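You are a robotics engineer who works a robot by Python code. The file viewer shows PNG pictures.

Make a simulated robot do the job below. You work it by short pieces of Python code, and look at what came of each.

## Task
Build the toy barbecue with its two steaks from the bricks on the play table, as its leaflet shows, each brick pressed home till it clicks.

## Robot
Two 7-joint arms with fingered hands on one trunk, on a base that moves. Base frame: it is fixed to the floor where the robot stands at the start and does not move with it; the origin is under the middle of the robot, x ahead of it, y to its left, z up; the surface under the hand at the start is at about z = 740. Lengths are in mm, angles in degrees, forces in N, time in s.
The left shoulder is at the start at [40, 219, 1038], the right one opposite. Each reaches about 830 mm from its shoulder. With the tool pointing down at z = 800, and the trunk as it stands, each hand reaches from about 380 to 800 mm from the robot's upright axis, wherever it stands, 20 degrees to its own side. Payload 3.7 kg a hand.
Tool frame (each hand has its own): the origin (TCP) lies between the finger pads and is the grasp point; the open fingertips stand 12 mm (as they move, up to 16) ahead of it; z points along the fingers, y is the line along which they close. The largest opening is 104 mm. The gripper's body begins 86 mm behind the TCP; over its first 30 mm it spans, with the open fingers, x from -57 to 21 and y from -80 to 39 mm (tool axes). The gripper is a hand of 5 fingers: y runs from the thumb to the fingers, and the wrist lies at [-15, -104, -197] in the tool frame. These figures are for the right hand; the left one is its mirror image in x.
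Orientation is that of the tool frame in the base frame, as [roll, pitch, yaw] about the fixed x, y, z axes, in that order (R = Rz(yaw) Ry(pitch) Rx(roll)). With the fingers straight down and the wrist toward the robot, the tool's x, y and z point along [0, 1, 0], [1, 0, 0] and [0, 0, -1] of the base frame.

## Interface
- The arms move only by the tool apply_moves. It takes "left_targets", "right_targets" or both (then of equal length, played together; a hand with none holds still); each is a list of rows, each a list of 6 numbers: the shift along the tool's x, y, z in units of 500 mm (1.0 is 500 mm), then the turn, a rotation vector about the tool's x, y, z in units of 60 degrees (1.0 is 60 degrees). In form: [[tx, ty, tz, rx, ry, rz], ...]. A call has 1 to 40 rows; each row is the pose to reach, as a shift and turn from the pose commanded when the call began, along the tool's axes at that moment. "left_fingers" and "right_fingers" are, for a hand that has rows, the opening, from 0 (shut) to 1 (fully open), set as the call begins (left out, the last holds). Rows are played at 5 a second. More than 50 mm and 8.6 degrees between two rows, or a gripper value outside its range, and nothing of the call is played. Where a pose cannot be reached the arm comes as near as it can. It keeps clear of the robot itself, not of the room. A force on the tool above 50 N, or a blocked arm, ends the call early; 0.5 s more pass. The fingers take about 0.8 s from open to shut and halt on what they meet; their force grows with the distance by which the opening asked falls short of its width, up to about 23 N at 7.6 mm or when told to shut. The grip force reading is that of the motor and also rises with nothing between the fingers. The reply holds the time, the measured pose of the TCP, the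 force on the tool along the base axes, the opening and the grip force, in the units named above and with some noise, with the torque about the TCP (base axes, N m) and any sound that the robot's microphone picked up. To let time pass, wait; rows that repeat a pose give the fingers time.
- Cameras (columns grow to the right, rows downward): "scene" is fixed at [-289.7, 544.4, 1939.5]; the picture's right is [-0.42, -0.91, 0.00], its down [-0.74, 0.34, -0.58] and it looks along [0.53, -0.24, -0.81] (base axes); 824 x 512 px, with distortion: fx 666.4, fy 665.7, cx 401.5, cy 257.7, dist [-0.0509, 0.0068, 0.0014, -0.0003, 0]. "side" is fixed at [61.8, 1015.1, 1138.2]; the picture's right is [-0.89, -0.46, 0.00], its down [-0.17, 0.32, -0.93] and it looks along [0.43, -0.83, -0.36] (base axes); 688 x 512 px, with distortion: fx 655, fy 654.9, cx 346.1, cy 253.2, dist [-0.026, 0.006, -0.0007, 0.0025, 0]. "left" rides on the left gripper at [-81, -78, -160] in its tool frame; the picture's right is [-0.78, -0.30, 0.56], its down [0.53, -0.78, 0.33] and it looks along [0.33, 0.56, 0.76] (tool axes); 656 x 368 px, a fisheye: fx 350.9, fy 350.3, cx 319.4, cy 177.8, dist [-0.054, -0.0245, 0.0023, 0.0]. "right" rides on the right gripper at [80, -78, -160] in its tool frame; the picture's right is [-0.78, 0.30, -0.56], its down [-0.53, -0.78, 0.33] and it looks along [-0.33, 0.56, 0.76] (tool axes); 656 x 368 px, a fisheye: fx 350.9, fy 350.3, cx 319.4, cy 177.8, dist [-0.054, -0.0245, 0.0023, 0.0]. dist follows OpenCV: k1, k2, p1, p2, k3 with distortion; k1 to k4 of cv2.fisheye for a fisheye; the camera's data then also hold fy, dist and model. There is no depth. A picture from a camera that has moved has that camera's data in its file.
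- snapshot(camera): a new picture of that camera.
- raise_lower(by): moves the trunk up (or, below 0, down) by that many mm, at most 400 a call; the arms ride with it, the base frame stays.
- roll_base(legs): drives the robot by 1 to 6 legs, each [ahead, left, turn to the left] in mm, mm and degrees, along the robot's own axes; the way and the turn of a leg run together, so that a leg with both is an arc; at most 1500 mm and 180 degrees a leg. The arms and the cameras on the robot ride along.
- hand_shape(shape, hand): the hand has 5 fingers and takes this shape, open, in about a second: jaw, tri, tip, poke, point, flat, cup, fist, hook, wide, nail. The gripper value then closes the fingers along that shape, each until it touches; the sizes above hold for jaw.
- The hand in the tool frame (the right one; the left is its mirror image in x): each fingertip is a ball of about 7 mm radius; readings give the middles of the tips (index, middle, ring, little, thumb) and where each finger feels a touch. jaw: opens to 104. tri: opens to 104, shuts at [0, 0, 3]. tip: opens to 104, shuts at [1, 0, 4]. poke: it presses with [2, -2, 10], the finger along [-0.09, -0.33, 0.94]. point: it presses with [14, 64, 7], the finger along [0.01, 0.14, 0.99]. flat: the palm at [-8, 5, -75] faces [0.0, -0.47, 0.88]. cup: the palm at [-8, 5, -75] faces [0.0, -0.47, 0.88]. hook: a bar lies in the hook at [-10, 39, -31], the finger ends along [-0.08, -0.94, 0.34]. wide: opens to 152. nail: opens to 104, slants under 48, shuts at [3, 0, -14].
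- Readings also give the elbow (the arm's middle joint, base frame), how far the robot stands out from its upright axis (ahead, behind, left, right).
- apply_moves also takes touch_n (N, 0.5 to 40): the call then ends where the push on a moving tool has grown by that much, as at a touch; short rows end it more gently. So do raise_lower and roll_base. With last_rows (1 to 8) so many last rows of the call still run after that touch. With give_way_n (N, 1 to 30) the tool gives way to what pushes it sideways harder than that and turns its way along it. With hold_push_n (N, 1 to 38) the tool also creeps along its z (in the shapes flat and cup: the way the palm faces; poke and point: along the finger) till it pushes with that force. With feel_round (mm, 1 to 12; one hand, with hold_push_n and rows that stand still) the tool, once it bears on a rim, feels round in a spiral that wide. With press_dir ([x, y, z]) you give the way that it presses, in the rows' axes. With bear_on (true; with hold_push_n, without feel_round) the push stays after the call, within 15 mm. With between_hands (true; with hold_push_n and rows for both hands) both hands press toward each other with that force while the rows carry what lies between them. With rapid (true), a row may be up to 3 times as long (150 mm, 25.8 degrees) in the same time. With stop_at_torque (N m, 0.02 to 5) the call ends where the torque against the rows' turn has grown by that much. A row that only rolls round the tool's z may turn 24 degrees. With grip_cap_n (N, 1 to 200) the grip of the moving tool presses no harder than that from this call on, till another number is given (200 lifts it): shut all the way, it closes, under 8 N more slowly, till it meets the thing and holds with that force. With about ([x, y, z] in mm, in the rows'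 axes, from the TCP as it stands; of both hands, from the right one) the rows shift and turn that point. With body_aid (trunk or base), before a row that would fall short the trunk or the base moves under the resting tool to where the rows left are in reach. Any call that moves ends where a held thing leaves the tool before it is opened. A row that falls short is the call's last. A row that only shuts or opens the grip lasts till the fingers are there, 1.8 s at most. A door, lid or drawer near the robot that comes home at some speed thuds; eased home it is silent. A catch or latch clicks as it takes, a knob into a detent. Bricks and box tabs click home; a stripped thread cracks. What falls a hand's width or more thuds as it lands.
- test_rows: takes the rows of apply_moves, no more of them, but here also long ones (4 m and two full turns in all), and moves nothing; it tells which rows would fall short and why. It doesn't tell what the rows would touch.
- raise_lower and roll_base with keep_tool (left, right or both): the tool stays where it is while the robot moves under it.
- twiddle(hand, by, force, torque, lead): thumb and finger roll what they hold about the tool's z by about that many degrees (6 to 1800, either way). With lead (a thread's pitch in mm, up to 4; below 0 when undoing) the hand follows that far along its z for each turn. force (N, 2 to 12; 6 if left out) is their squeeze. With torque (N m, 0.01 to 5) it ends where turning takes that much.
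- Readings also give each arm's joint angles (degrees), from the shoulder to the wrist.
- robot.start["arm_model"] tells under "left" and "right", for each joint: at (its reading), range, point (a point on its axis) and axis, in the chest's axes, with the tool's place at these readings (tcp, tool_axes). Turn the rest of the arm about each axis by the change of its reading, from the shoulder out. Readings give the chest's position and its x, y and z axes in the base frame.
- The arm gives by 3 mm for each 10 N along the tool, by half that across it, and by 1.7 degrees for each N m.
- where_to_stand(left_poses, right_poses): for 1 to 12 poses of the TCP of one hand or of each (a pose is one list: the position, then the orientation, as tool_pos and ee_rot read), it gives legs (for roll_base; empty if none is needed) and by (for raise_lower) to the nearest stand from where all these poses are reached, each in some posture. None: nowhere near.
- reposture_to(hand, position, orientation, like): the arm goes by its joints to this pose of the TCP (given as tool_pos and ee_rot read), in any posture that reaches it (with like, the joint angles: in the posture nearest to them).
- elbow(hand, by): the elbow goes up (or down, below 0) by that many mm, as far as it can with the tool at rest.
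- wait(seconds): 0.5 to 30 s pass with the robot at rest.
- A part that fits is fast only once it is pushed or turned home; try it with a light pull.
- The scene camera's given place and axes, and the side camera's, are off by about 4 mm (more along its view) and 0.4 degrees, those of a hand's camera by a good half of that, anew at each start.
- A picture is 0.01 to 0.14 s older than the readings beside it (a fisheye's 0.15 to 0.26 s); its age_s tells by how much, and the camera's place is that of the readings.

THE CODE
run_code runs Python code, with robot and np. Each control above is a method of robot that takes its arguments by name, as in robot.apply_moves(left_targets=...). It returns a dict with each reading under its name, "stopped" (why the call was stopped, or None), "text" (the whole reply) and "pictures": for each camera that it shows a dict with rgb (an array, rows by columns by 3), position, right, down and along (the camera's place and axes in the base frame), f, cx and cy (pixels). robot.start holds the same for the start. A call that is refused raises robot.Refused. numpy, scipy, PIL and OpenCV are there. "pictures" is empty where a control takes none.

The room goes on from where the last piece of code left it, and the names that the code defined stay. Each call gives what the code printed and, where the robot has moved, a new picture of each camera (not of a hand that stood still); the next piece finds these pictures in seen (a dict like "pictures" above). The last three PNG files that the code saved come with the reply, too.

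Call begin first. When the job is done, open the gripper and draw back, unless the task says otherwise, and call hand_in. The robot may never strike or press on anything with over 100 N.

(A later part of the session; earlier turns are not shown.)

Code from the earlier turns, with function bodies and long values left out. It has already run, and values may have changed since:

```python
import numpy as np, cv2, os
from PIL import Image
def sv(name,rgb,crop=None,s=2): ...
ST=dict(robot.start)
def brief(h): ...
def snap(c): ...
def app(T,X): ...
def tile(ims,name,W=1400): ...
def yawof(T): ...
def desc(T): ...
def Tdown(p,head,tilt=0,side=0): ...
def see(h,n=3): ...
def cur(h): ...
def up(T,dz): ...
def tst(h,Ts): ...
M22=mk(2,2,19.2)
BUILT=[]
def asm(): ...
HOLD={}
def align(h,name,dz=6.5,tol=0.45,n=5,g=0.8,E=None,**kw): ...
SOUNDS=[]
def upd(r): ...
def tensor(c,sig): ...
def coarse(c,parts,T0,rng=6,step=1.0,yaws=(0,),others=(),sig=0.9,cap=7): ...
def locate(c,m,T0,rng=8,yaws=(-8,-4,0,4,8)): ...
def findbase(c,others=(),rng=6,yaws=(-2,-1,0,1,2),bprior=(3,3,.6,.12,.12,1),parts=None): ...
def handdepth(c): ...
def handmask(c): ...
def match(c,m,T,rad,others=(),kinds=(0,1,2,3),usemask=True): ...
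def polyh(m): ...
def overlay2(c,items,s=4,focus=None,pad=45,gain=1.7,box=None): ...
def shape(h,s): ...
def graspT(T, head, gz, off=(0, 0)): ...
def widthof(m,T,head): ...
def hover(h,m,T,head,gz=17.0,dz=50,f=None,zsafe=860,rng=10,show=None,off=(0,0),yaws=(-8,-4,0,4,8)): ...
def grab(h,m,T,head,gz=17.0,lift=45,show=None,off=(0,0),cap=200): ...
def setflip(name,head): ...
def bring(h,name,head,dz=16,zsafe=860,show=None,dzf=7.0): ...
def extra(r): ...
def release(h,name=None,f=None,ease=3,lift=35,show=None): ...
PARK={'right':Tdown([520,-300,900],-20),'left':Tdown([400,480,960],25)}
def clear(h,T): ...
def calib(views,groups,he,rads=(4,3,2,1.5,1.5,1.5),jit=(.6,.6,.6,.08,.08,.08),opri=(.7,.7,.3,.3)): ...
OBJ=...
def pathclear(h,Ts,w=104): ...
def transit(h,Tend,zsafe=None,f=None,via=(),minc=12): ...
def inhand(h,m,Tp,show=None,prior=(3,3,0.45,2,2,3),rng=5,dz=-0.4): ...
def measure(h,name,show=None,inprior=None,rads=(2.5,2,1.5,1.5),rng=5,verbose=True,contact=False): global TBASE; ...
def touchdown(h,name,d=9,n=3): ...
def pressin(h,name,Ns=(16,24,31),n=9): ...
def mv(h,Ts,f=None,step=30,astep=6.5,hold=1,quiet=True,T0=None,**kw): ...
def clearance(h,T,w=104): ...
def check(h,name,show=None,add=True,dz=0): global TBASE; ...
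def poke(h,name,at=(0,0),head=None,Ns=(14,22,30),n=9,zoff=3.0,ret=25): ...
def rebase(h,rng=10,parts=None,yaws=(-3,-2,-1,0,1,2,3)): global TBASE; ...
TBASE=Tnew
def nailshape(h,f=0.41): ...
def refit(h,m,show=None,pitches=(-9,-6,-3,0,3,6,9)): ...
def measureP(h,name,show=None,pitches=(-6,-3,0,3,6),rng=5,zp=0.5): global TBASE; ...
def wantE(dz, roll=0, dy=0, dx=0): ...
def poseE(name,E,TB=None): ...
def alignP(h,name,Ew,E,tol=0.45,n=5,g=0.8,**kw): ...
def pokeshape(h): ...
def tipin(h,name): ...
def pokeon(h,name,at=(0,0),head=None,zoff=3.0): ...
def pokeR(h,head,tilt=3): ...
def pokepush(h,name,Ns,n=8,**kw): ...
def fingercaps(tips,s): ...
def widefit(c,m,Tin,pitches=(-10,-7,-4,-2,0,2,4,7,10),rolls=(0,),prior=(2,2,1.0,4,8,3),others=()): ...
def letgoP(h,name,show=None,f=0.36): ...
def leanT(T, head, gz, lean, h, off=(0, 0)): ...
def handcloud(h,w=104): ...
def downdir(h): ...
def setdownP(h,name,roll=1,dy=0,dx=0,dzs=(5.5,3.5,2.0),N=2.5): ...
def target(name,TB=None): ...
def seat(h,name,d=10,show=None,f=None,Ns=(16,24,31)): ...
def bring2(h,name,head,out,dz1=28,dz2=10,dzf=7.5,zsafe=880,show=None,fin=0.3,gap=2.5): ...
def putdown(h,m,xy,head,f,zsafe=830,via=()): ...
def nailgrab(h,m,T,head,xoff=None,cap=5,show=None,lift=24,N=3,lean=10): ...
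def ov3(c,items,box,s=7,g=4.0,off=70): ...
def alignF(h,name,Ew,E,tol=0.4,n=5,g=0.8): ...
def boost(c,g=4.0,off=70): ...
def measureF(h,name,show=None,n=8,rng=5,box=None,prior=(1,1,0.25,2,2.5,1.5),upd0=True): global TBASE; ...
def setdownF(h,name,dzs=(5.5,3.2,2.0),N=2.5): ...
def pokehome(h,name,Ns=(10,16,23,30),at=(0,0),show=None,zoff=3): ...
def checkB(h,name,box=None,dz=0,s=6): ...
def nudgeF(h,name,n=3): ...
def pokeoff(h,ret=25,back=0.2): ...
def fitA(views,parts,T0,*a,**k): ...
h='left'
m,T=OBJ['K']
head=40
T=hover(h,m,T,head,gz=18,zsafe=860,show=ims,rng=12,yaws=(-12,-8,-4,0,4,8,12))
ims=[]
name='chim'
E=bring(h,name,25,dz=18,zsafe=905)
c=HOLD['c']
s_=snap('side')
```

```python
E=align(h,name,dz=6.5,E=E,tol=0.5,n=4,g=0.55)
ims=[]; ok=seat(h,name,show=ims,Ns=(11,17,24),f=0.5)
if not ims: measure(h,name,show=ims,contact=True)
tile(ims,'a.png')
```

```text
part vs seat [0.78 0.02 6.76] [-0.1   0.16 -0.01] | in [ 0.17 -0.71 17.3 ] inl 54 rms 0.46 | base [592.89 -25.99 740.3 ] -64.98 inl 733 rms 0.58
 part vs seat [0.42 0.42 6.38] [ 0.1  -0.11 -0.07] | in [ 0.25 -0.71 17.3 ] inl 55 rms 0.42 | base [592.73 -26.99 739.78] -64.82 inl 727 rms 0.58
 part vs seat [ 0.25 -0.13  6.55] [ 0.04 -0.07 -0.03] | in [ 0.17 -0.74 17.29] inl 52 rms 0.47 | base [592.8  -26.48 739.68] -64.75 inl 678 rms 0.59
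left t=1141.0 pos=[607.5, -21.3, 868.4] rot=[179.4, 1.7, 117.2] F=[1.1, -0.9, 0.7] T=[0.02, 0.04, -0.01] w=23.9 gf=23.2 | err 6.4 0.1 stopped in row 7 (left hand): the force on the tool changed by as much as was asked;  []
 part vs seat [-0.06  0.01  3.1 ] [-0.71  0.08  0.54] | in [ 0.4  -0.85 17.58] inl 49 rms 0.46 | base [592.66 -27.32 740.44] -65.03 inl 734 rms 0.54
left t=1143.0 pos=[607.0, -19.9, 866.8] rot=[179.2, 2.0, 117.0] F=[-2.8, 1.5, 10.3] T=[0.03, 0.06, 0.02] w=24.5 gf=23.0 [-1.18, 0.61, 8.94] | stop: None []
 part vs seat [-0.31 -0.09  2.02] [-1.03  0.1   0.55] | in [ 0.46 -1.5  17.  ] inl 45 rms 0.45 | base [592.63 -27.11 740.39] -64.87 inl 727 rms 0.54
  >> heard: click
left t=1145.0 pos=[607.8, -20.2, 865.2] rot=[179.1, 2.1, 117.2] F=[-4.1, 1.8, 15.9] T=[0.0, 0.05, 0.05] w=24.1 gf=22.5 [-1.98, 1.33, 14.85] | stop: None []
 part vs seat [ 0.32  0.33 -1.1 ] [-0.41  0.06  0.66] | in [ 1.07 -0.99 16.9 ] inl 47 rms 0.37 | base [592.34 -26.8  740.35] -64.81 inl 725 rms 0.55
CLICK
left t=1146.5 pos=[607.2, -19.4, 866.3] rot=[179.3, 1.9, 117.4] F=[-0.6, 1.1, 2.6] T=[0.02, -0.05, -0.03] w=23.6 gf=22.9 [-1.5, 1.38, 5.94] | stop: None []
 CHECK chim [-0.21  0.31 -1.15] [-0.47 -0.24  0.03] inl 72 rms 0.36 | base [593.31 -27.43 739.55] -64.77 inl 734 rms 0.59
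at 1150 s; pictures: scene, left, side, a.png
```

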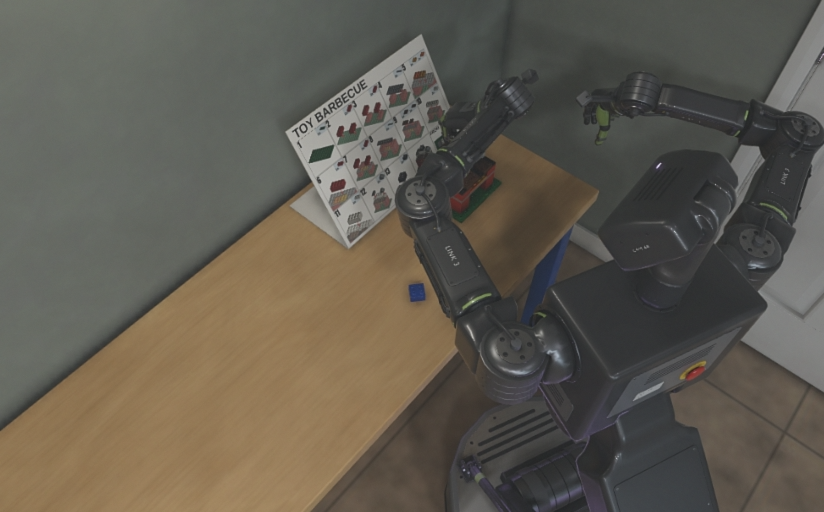

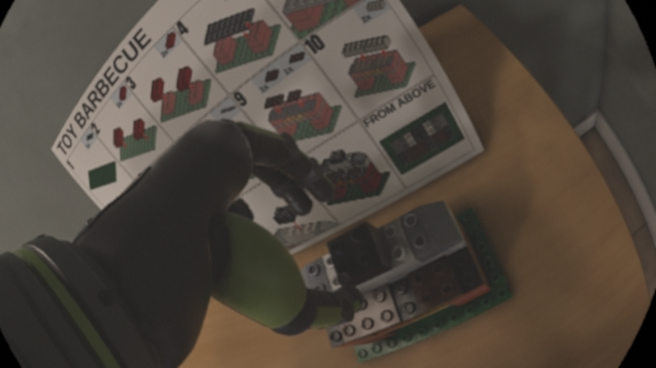

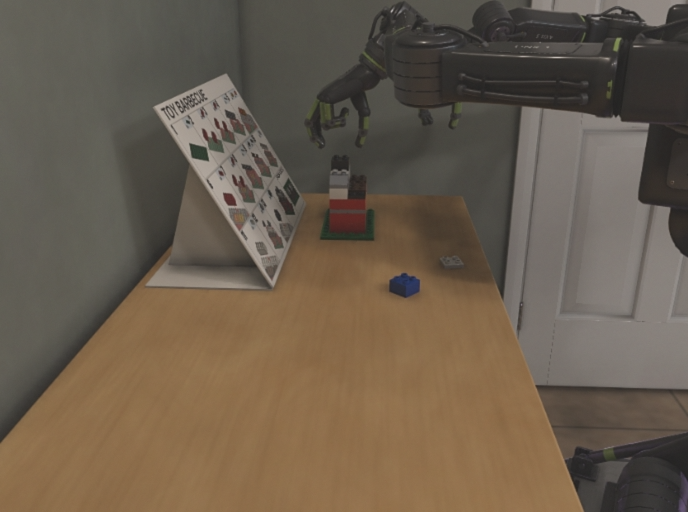

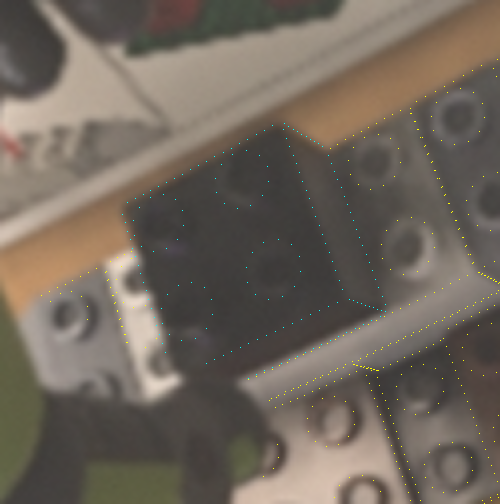

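```python
print(len(BUILT),BUILT); print([(round(t),s) for t,s in SOUNDS])
transit('left',Tdown([420,480,920],25),920,via=[Tdown([470,150,925],25)])
h='right'
p=app(TBASE,[95,-95,0]); Tv=Tdown([p[0],p[1],850],45)
print(desc(Tv),tst(h,[up(Tv,50),Tv]),clearance(h,Tv,60))
transit(h,Tv,900)
c=see(h,10); sv('a.png',np.clip(c['rgb']*1.9-15,0,255),crop=(40,0,380,260),s=4)
```

```text
20 ['r2R', 'r2L', 'r3L', 'r3R', 'gB', 'gF', 'orange', 'yellow', 'r6', 'r7R', 'r7L', 'grill', 'steak3', 'steak2', 'wL', 'wR', 'wT', 'sR', 'sL', 'chim']
[(172, 'heard: click'), (195, 'heard: click'), (256, 'heard: click'), (284, 'heard: click'), (364, 'heard: click'), (466, 'heard: click'), (518, 'heard: click'), (576, 'heard: click'), (598, 'heard: click'), (637, 'heard: click'), (688, 'heard: click'), (742, 'heard: click'), (807, 'heard: click'), (866, 'heard: click'), (934, 'heard: click'), (996, 'heard: click'), (1022, 'heard: click'), (1054, 'heard: click'), (1108, 'heard: click'), (1145, 'heard: click')]
xyz=[ 547.87 -153.86  850.  ] rpy=[180.   0. 135.] right hand would fall short: row 6, 7 (row 6: joint 7 at its end (1 is at the shoulder); short by 10.0 mm and 4.0 degrees; another posture of the arm reaches the last pose; with body_aid the robot looks for a place from which the rows are in reach) (np.float64(175.24054544039058), np.float64(355.2350340506664))
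Traceback (most recent call last):
  File "code146", line 6, in <module>
    transit(h,Tv,900)
    ~~~~~~~^^^^^^^^^^
  File "code33", line 23, in transit
    t=tst(h,Ts); assert t.startswith('every'),t
                        ~~~~~~~~~~~~^^^^^^^^^
AssertionError: right hand would fall short: row 6, 7 (row 6: joint 7 at its end (1 is at the shoulder); short by 10.0 mm and 4.0 degrees; another posture of the arm reaches the last pose; with body_aid the robot looks for a place from which the rows are in reach)
at 1155 s; pictures: scene, left, side
```

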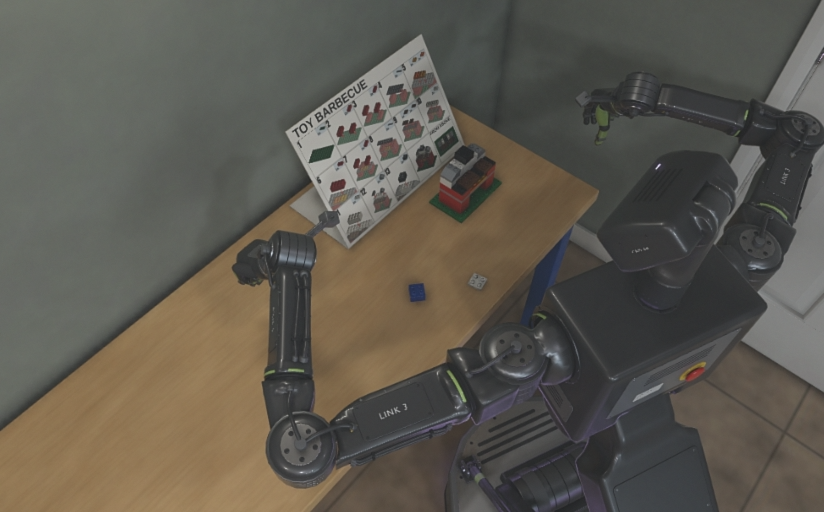

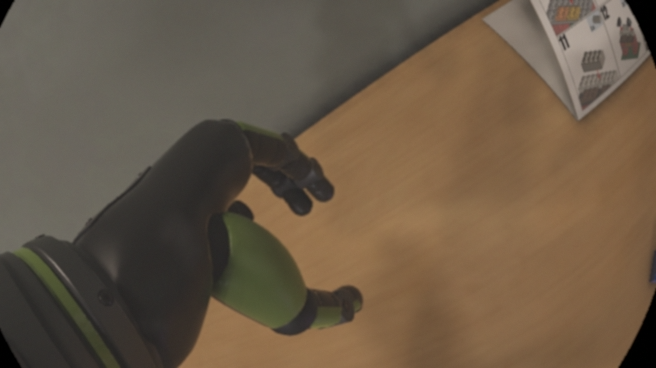

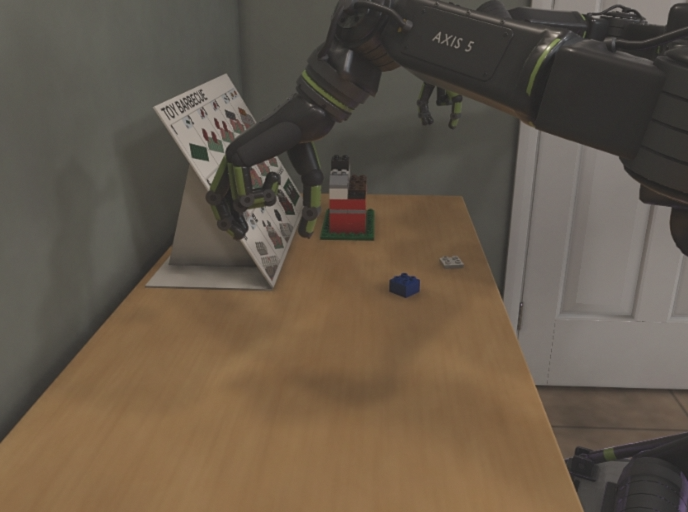

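```python
p=app(TBASE,[95,-115,0]); Tv=Tdown([p[0],p[1],810],15)
print(desc(Tv),tst(h,[up(Tv,90),Tv]),clearance(h,Tv,60))
transit(h,Tv,900)
c=see(h,10); sv('a.png',np.clip(c['rgb']*1.9-15,0,255),crop=(30,0,370,240),s=4)
TB,j=findbase(c,rng=6,yaws=(-1,0,1)); print(TB[:3,3],yawof(TB),j['inl'],j['rms'])
s_=snap('side'); sv('c.png',np.clip(s_['rgb']*1.6,0,255),crop=(305,140,400,250),s=7)
```

```text
xyz=[ 529.77 -162.39  810.  ] rpy=[180.   0. 105.] every row is in reach (np.float64(175.319348313599), np.float64(374.74184158331343))
[592.23 -27.41 740.73] -64.85387998880702 924.2352224618196 0.44720383823110277
at 1157 s; pictures: scene, right, side, a.png, c.png
```

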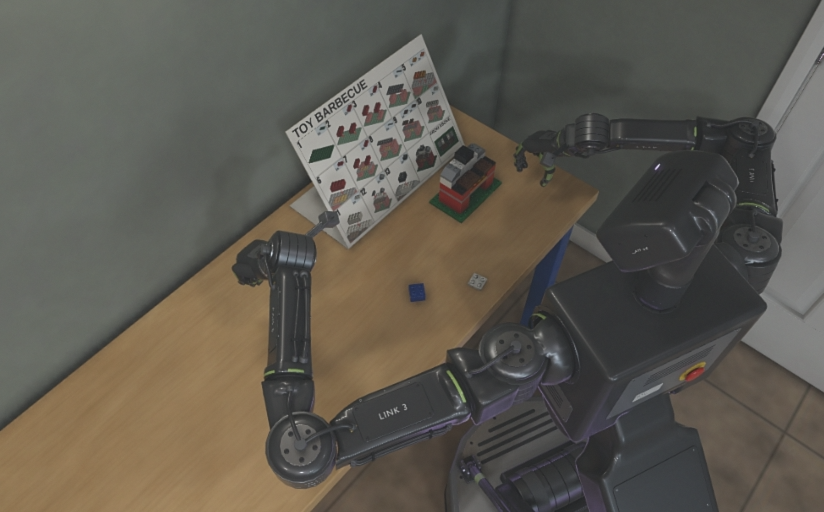

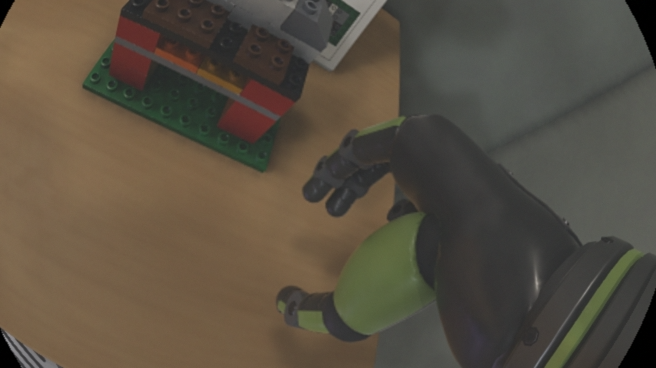

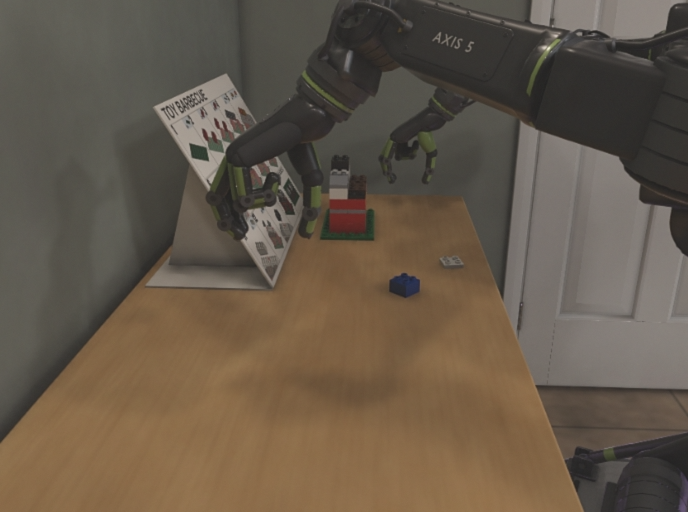

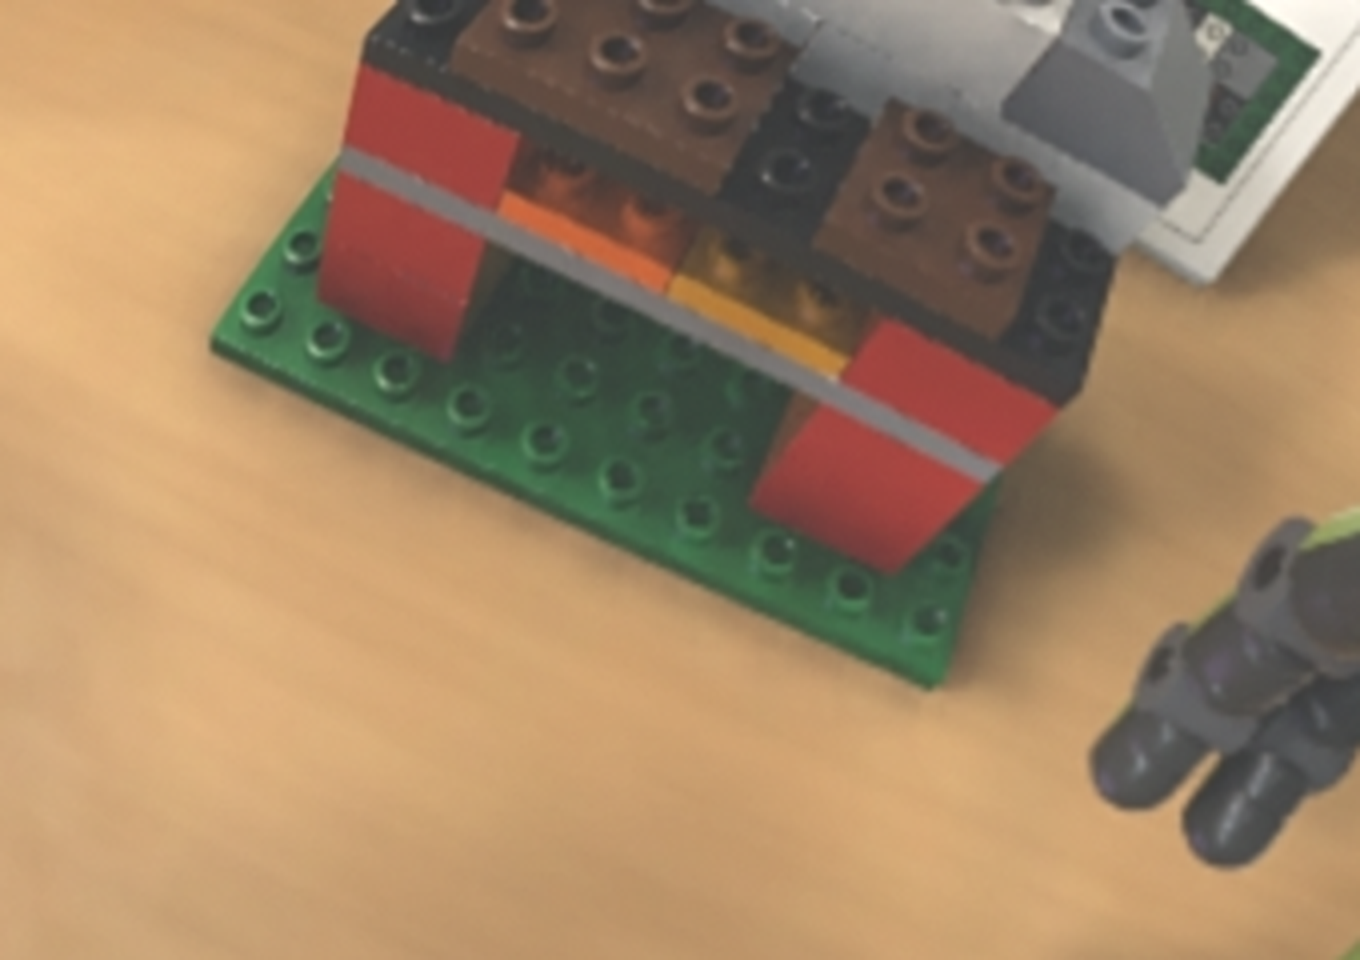

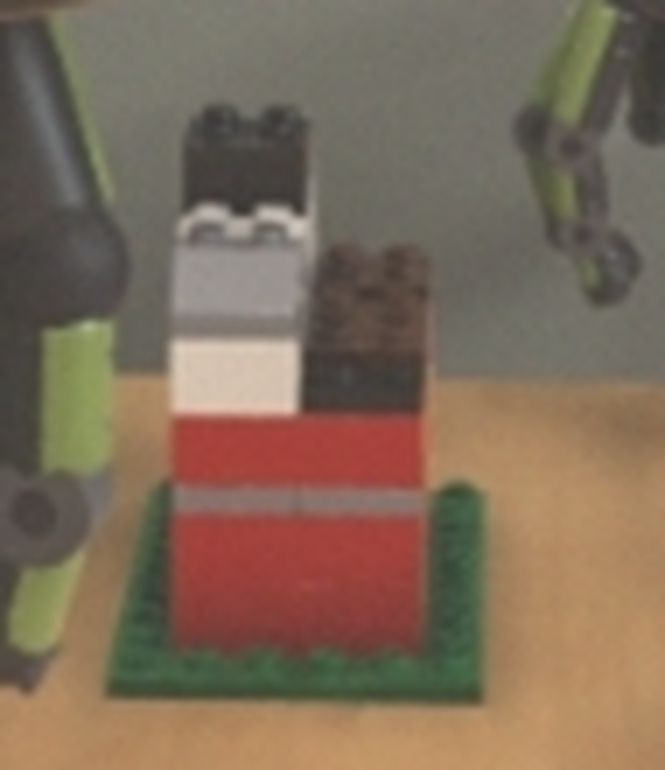

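```python
p=app(TBASE,[115,-40,0]); Tv=Tdown([p[0],p[1],880],20); transit(h,Tv,890)
c=see(h,10); sv('a.png',np.clip(c['rgb']*1.9-15,0,255),crop=(60,20,380,280),s=4)
transit('right',Tdown([470,-300,930],-15),920,f=1.0)
transit('left',Tdown([400,420,930],15),925,f=1.0)
r=upd(robot.wait(seconds=1.0)); print(brief('left')); print(brief('right'))
s_=snap('scene'); s0=robot.start['pictures']['scene']['rgb']
Image.fromarray(np.hstack([cv2.resize(np.clip(np.asarray(x,np.float32)[20:340,270:610]*1.4,0,255).astype(np.uint8),None,fx=2,fy=2,interpolation=cv2.INTER_CUBIC) for x in (s0,s_['rgb'])])).save('b.png')
```

```text
left t=1163.5 pos=[400.1, 421.3, 930.1] rot=[-179.9, 0.2, 105.1] F=[0.6, -0.1, 1.3] T=[-0.01, 0.0, -0.03] w=101.6 gf=0.0
right t=1163.5 pos=[468.5, -299.4, 931.5] rot=[179.9, 0.2, 75.0] F=[0.2, -0.4, 0.1] T=[-0.01, 0.03, 0.0] w=103.8 gf=0.1
at 1164 s; pictures: scene, right, left, side, a.png, b.png
```

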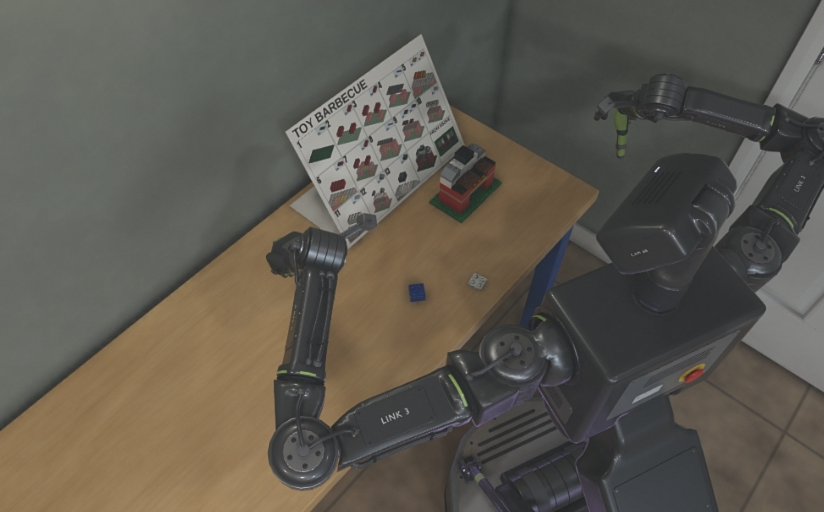

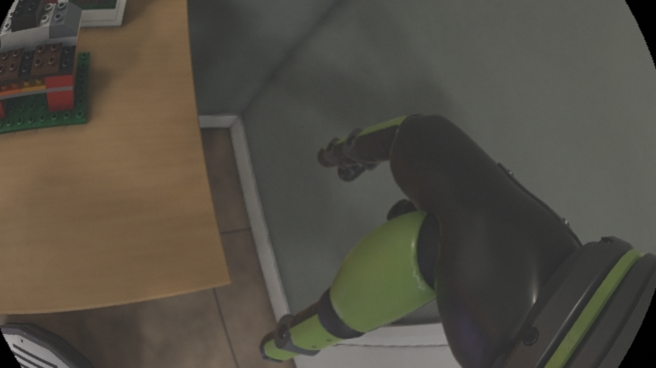

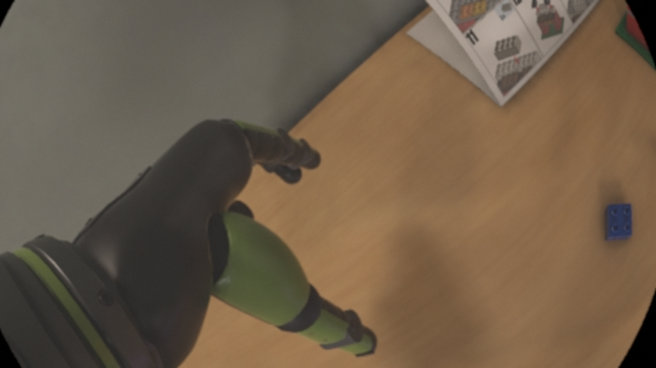

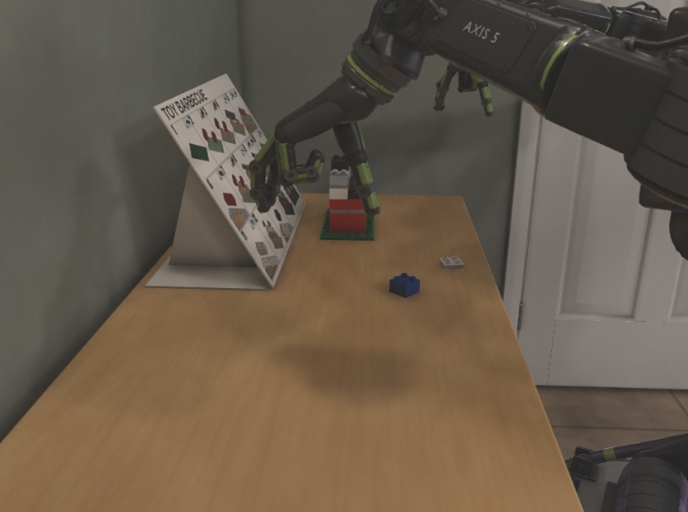

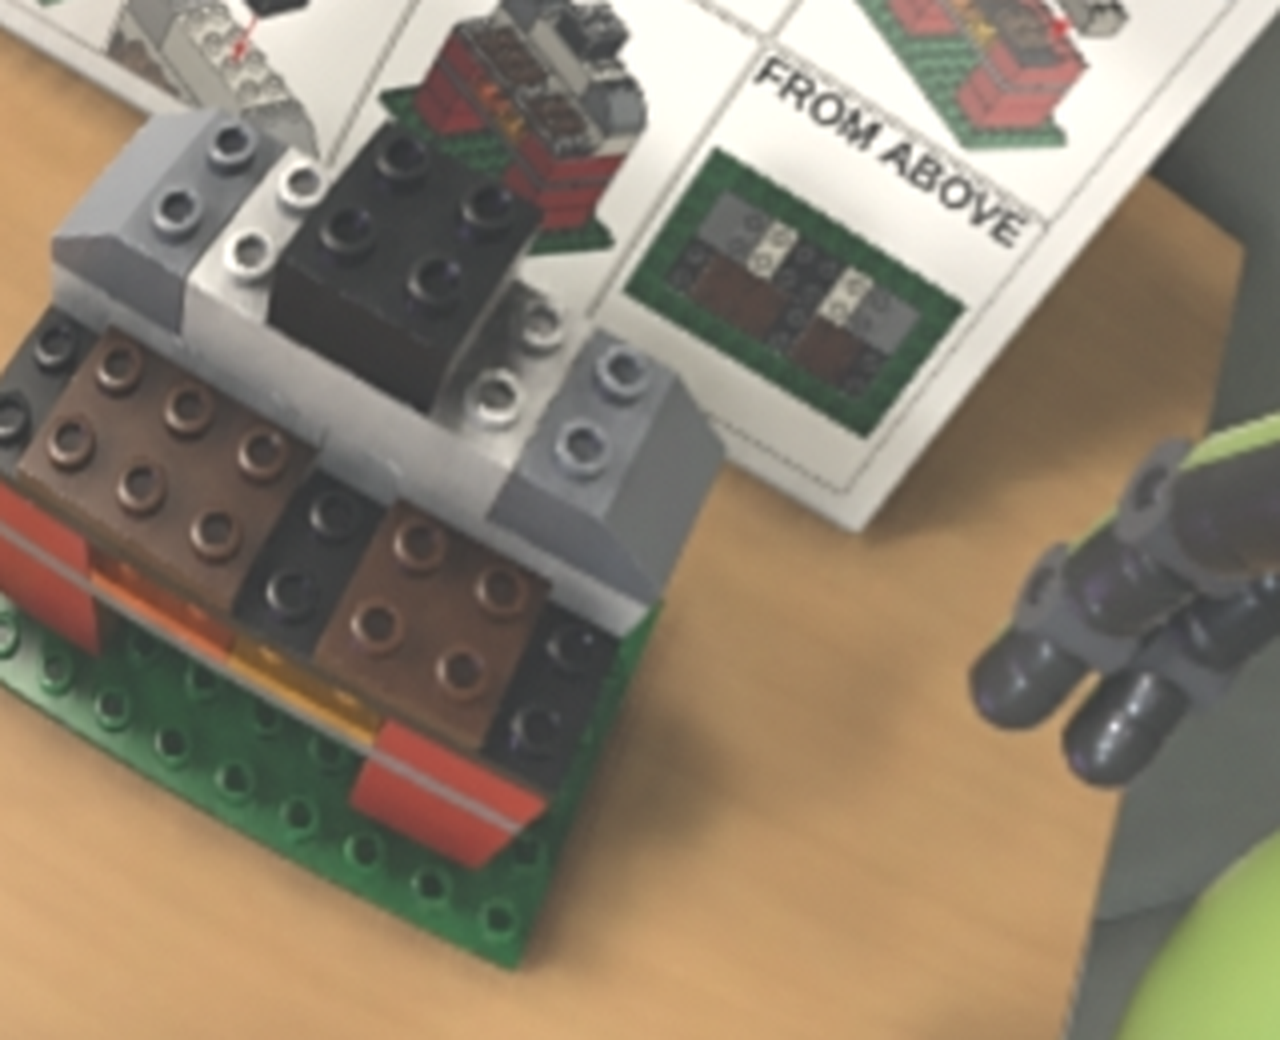

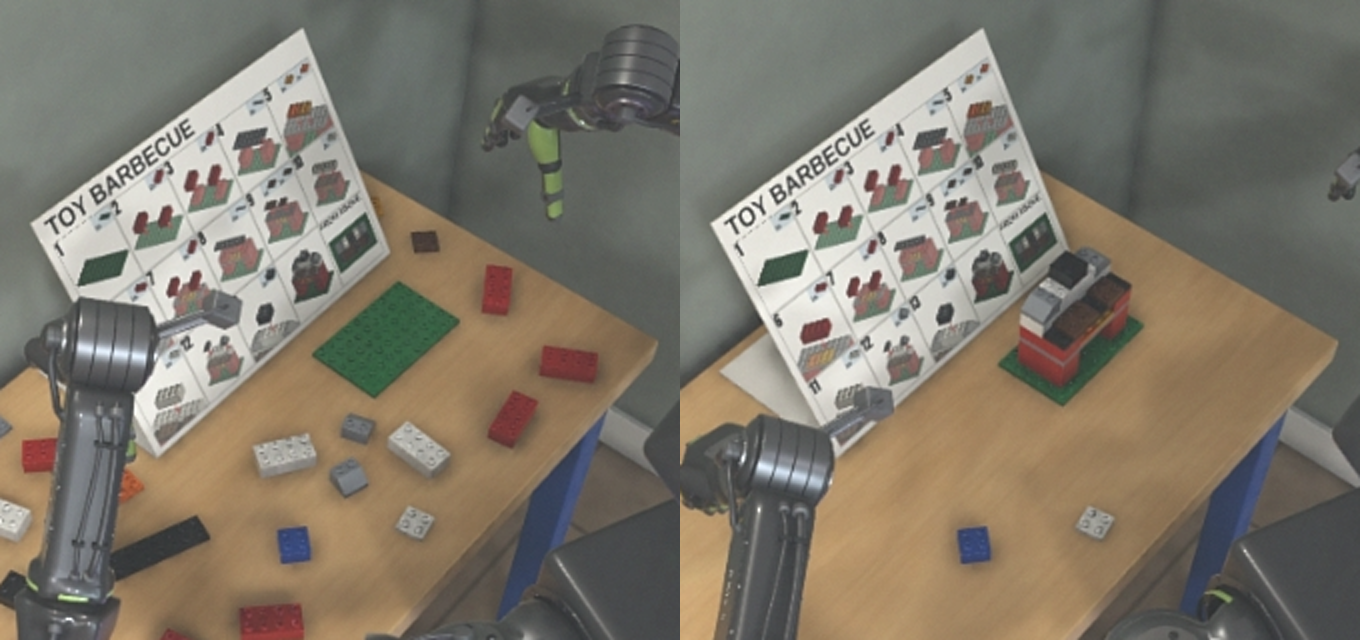

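Request:
hand_in()

```text
Handed in.
```

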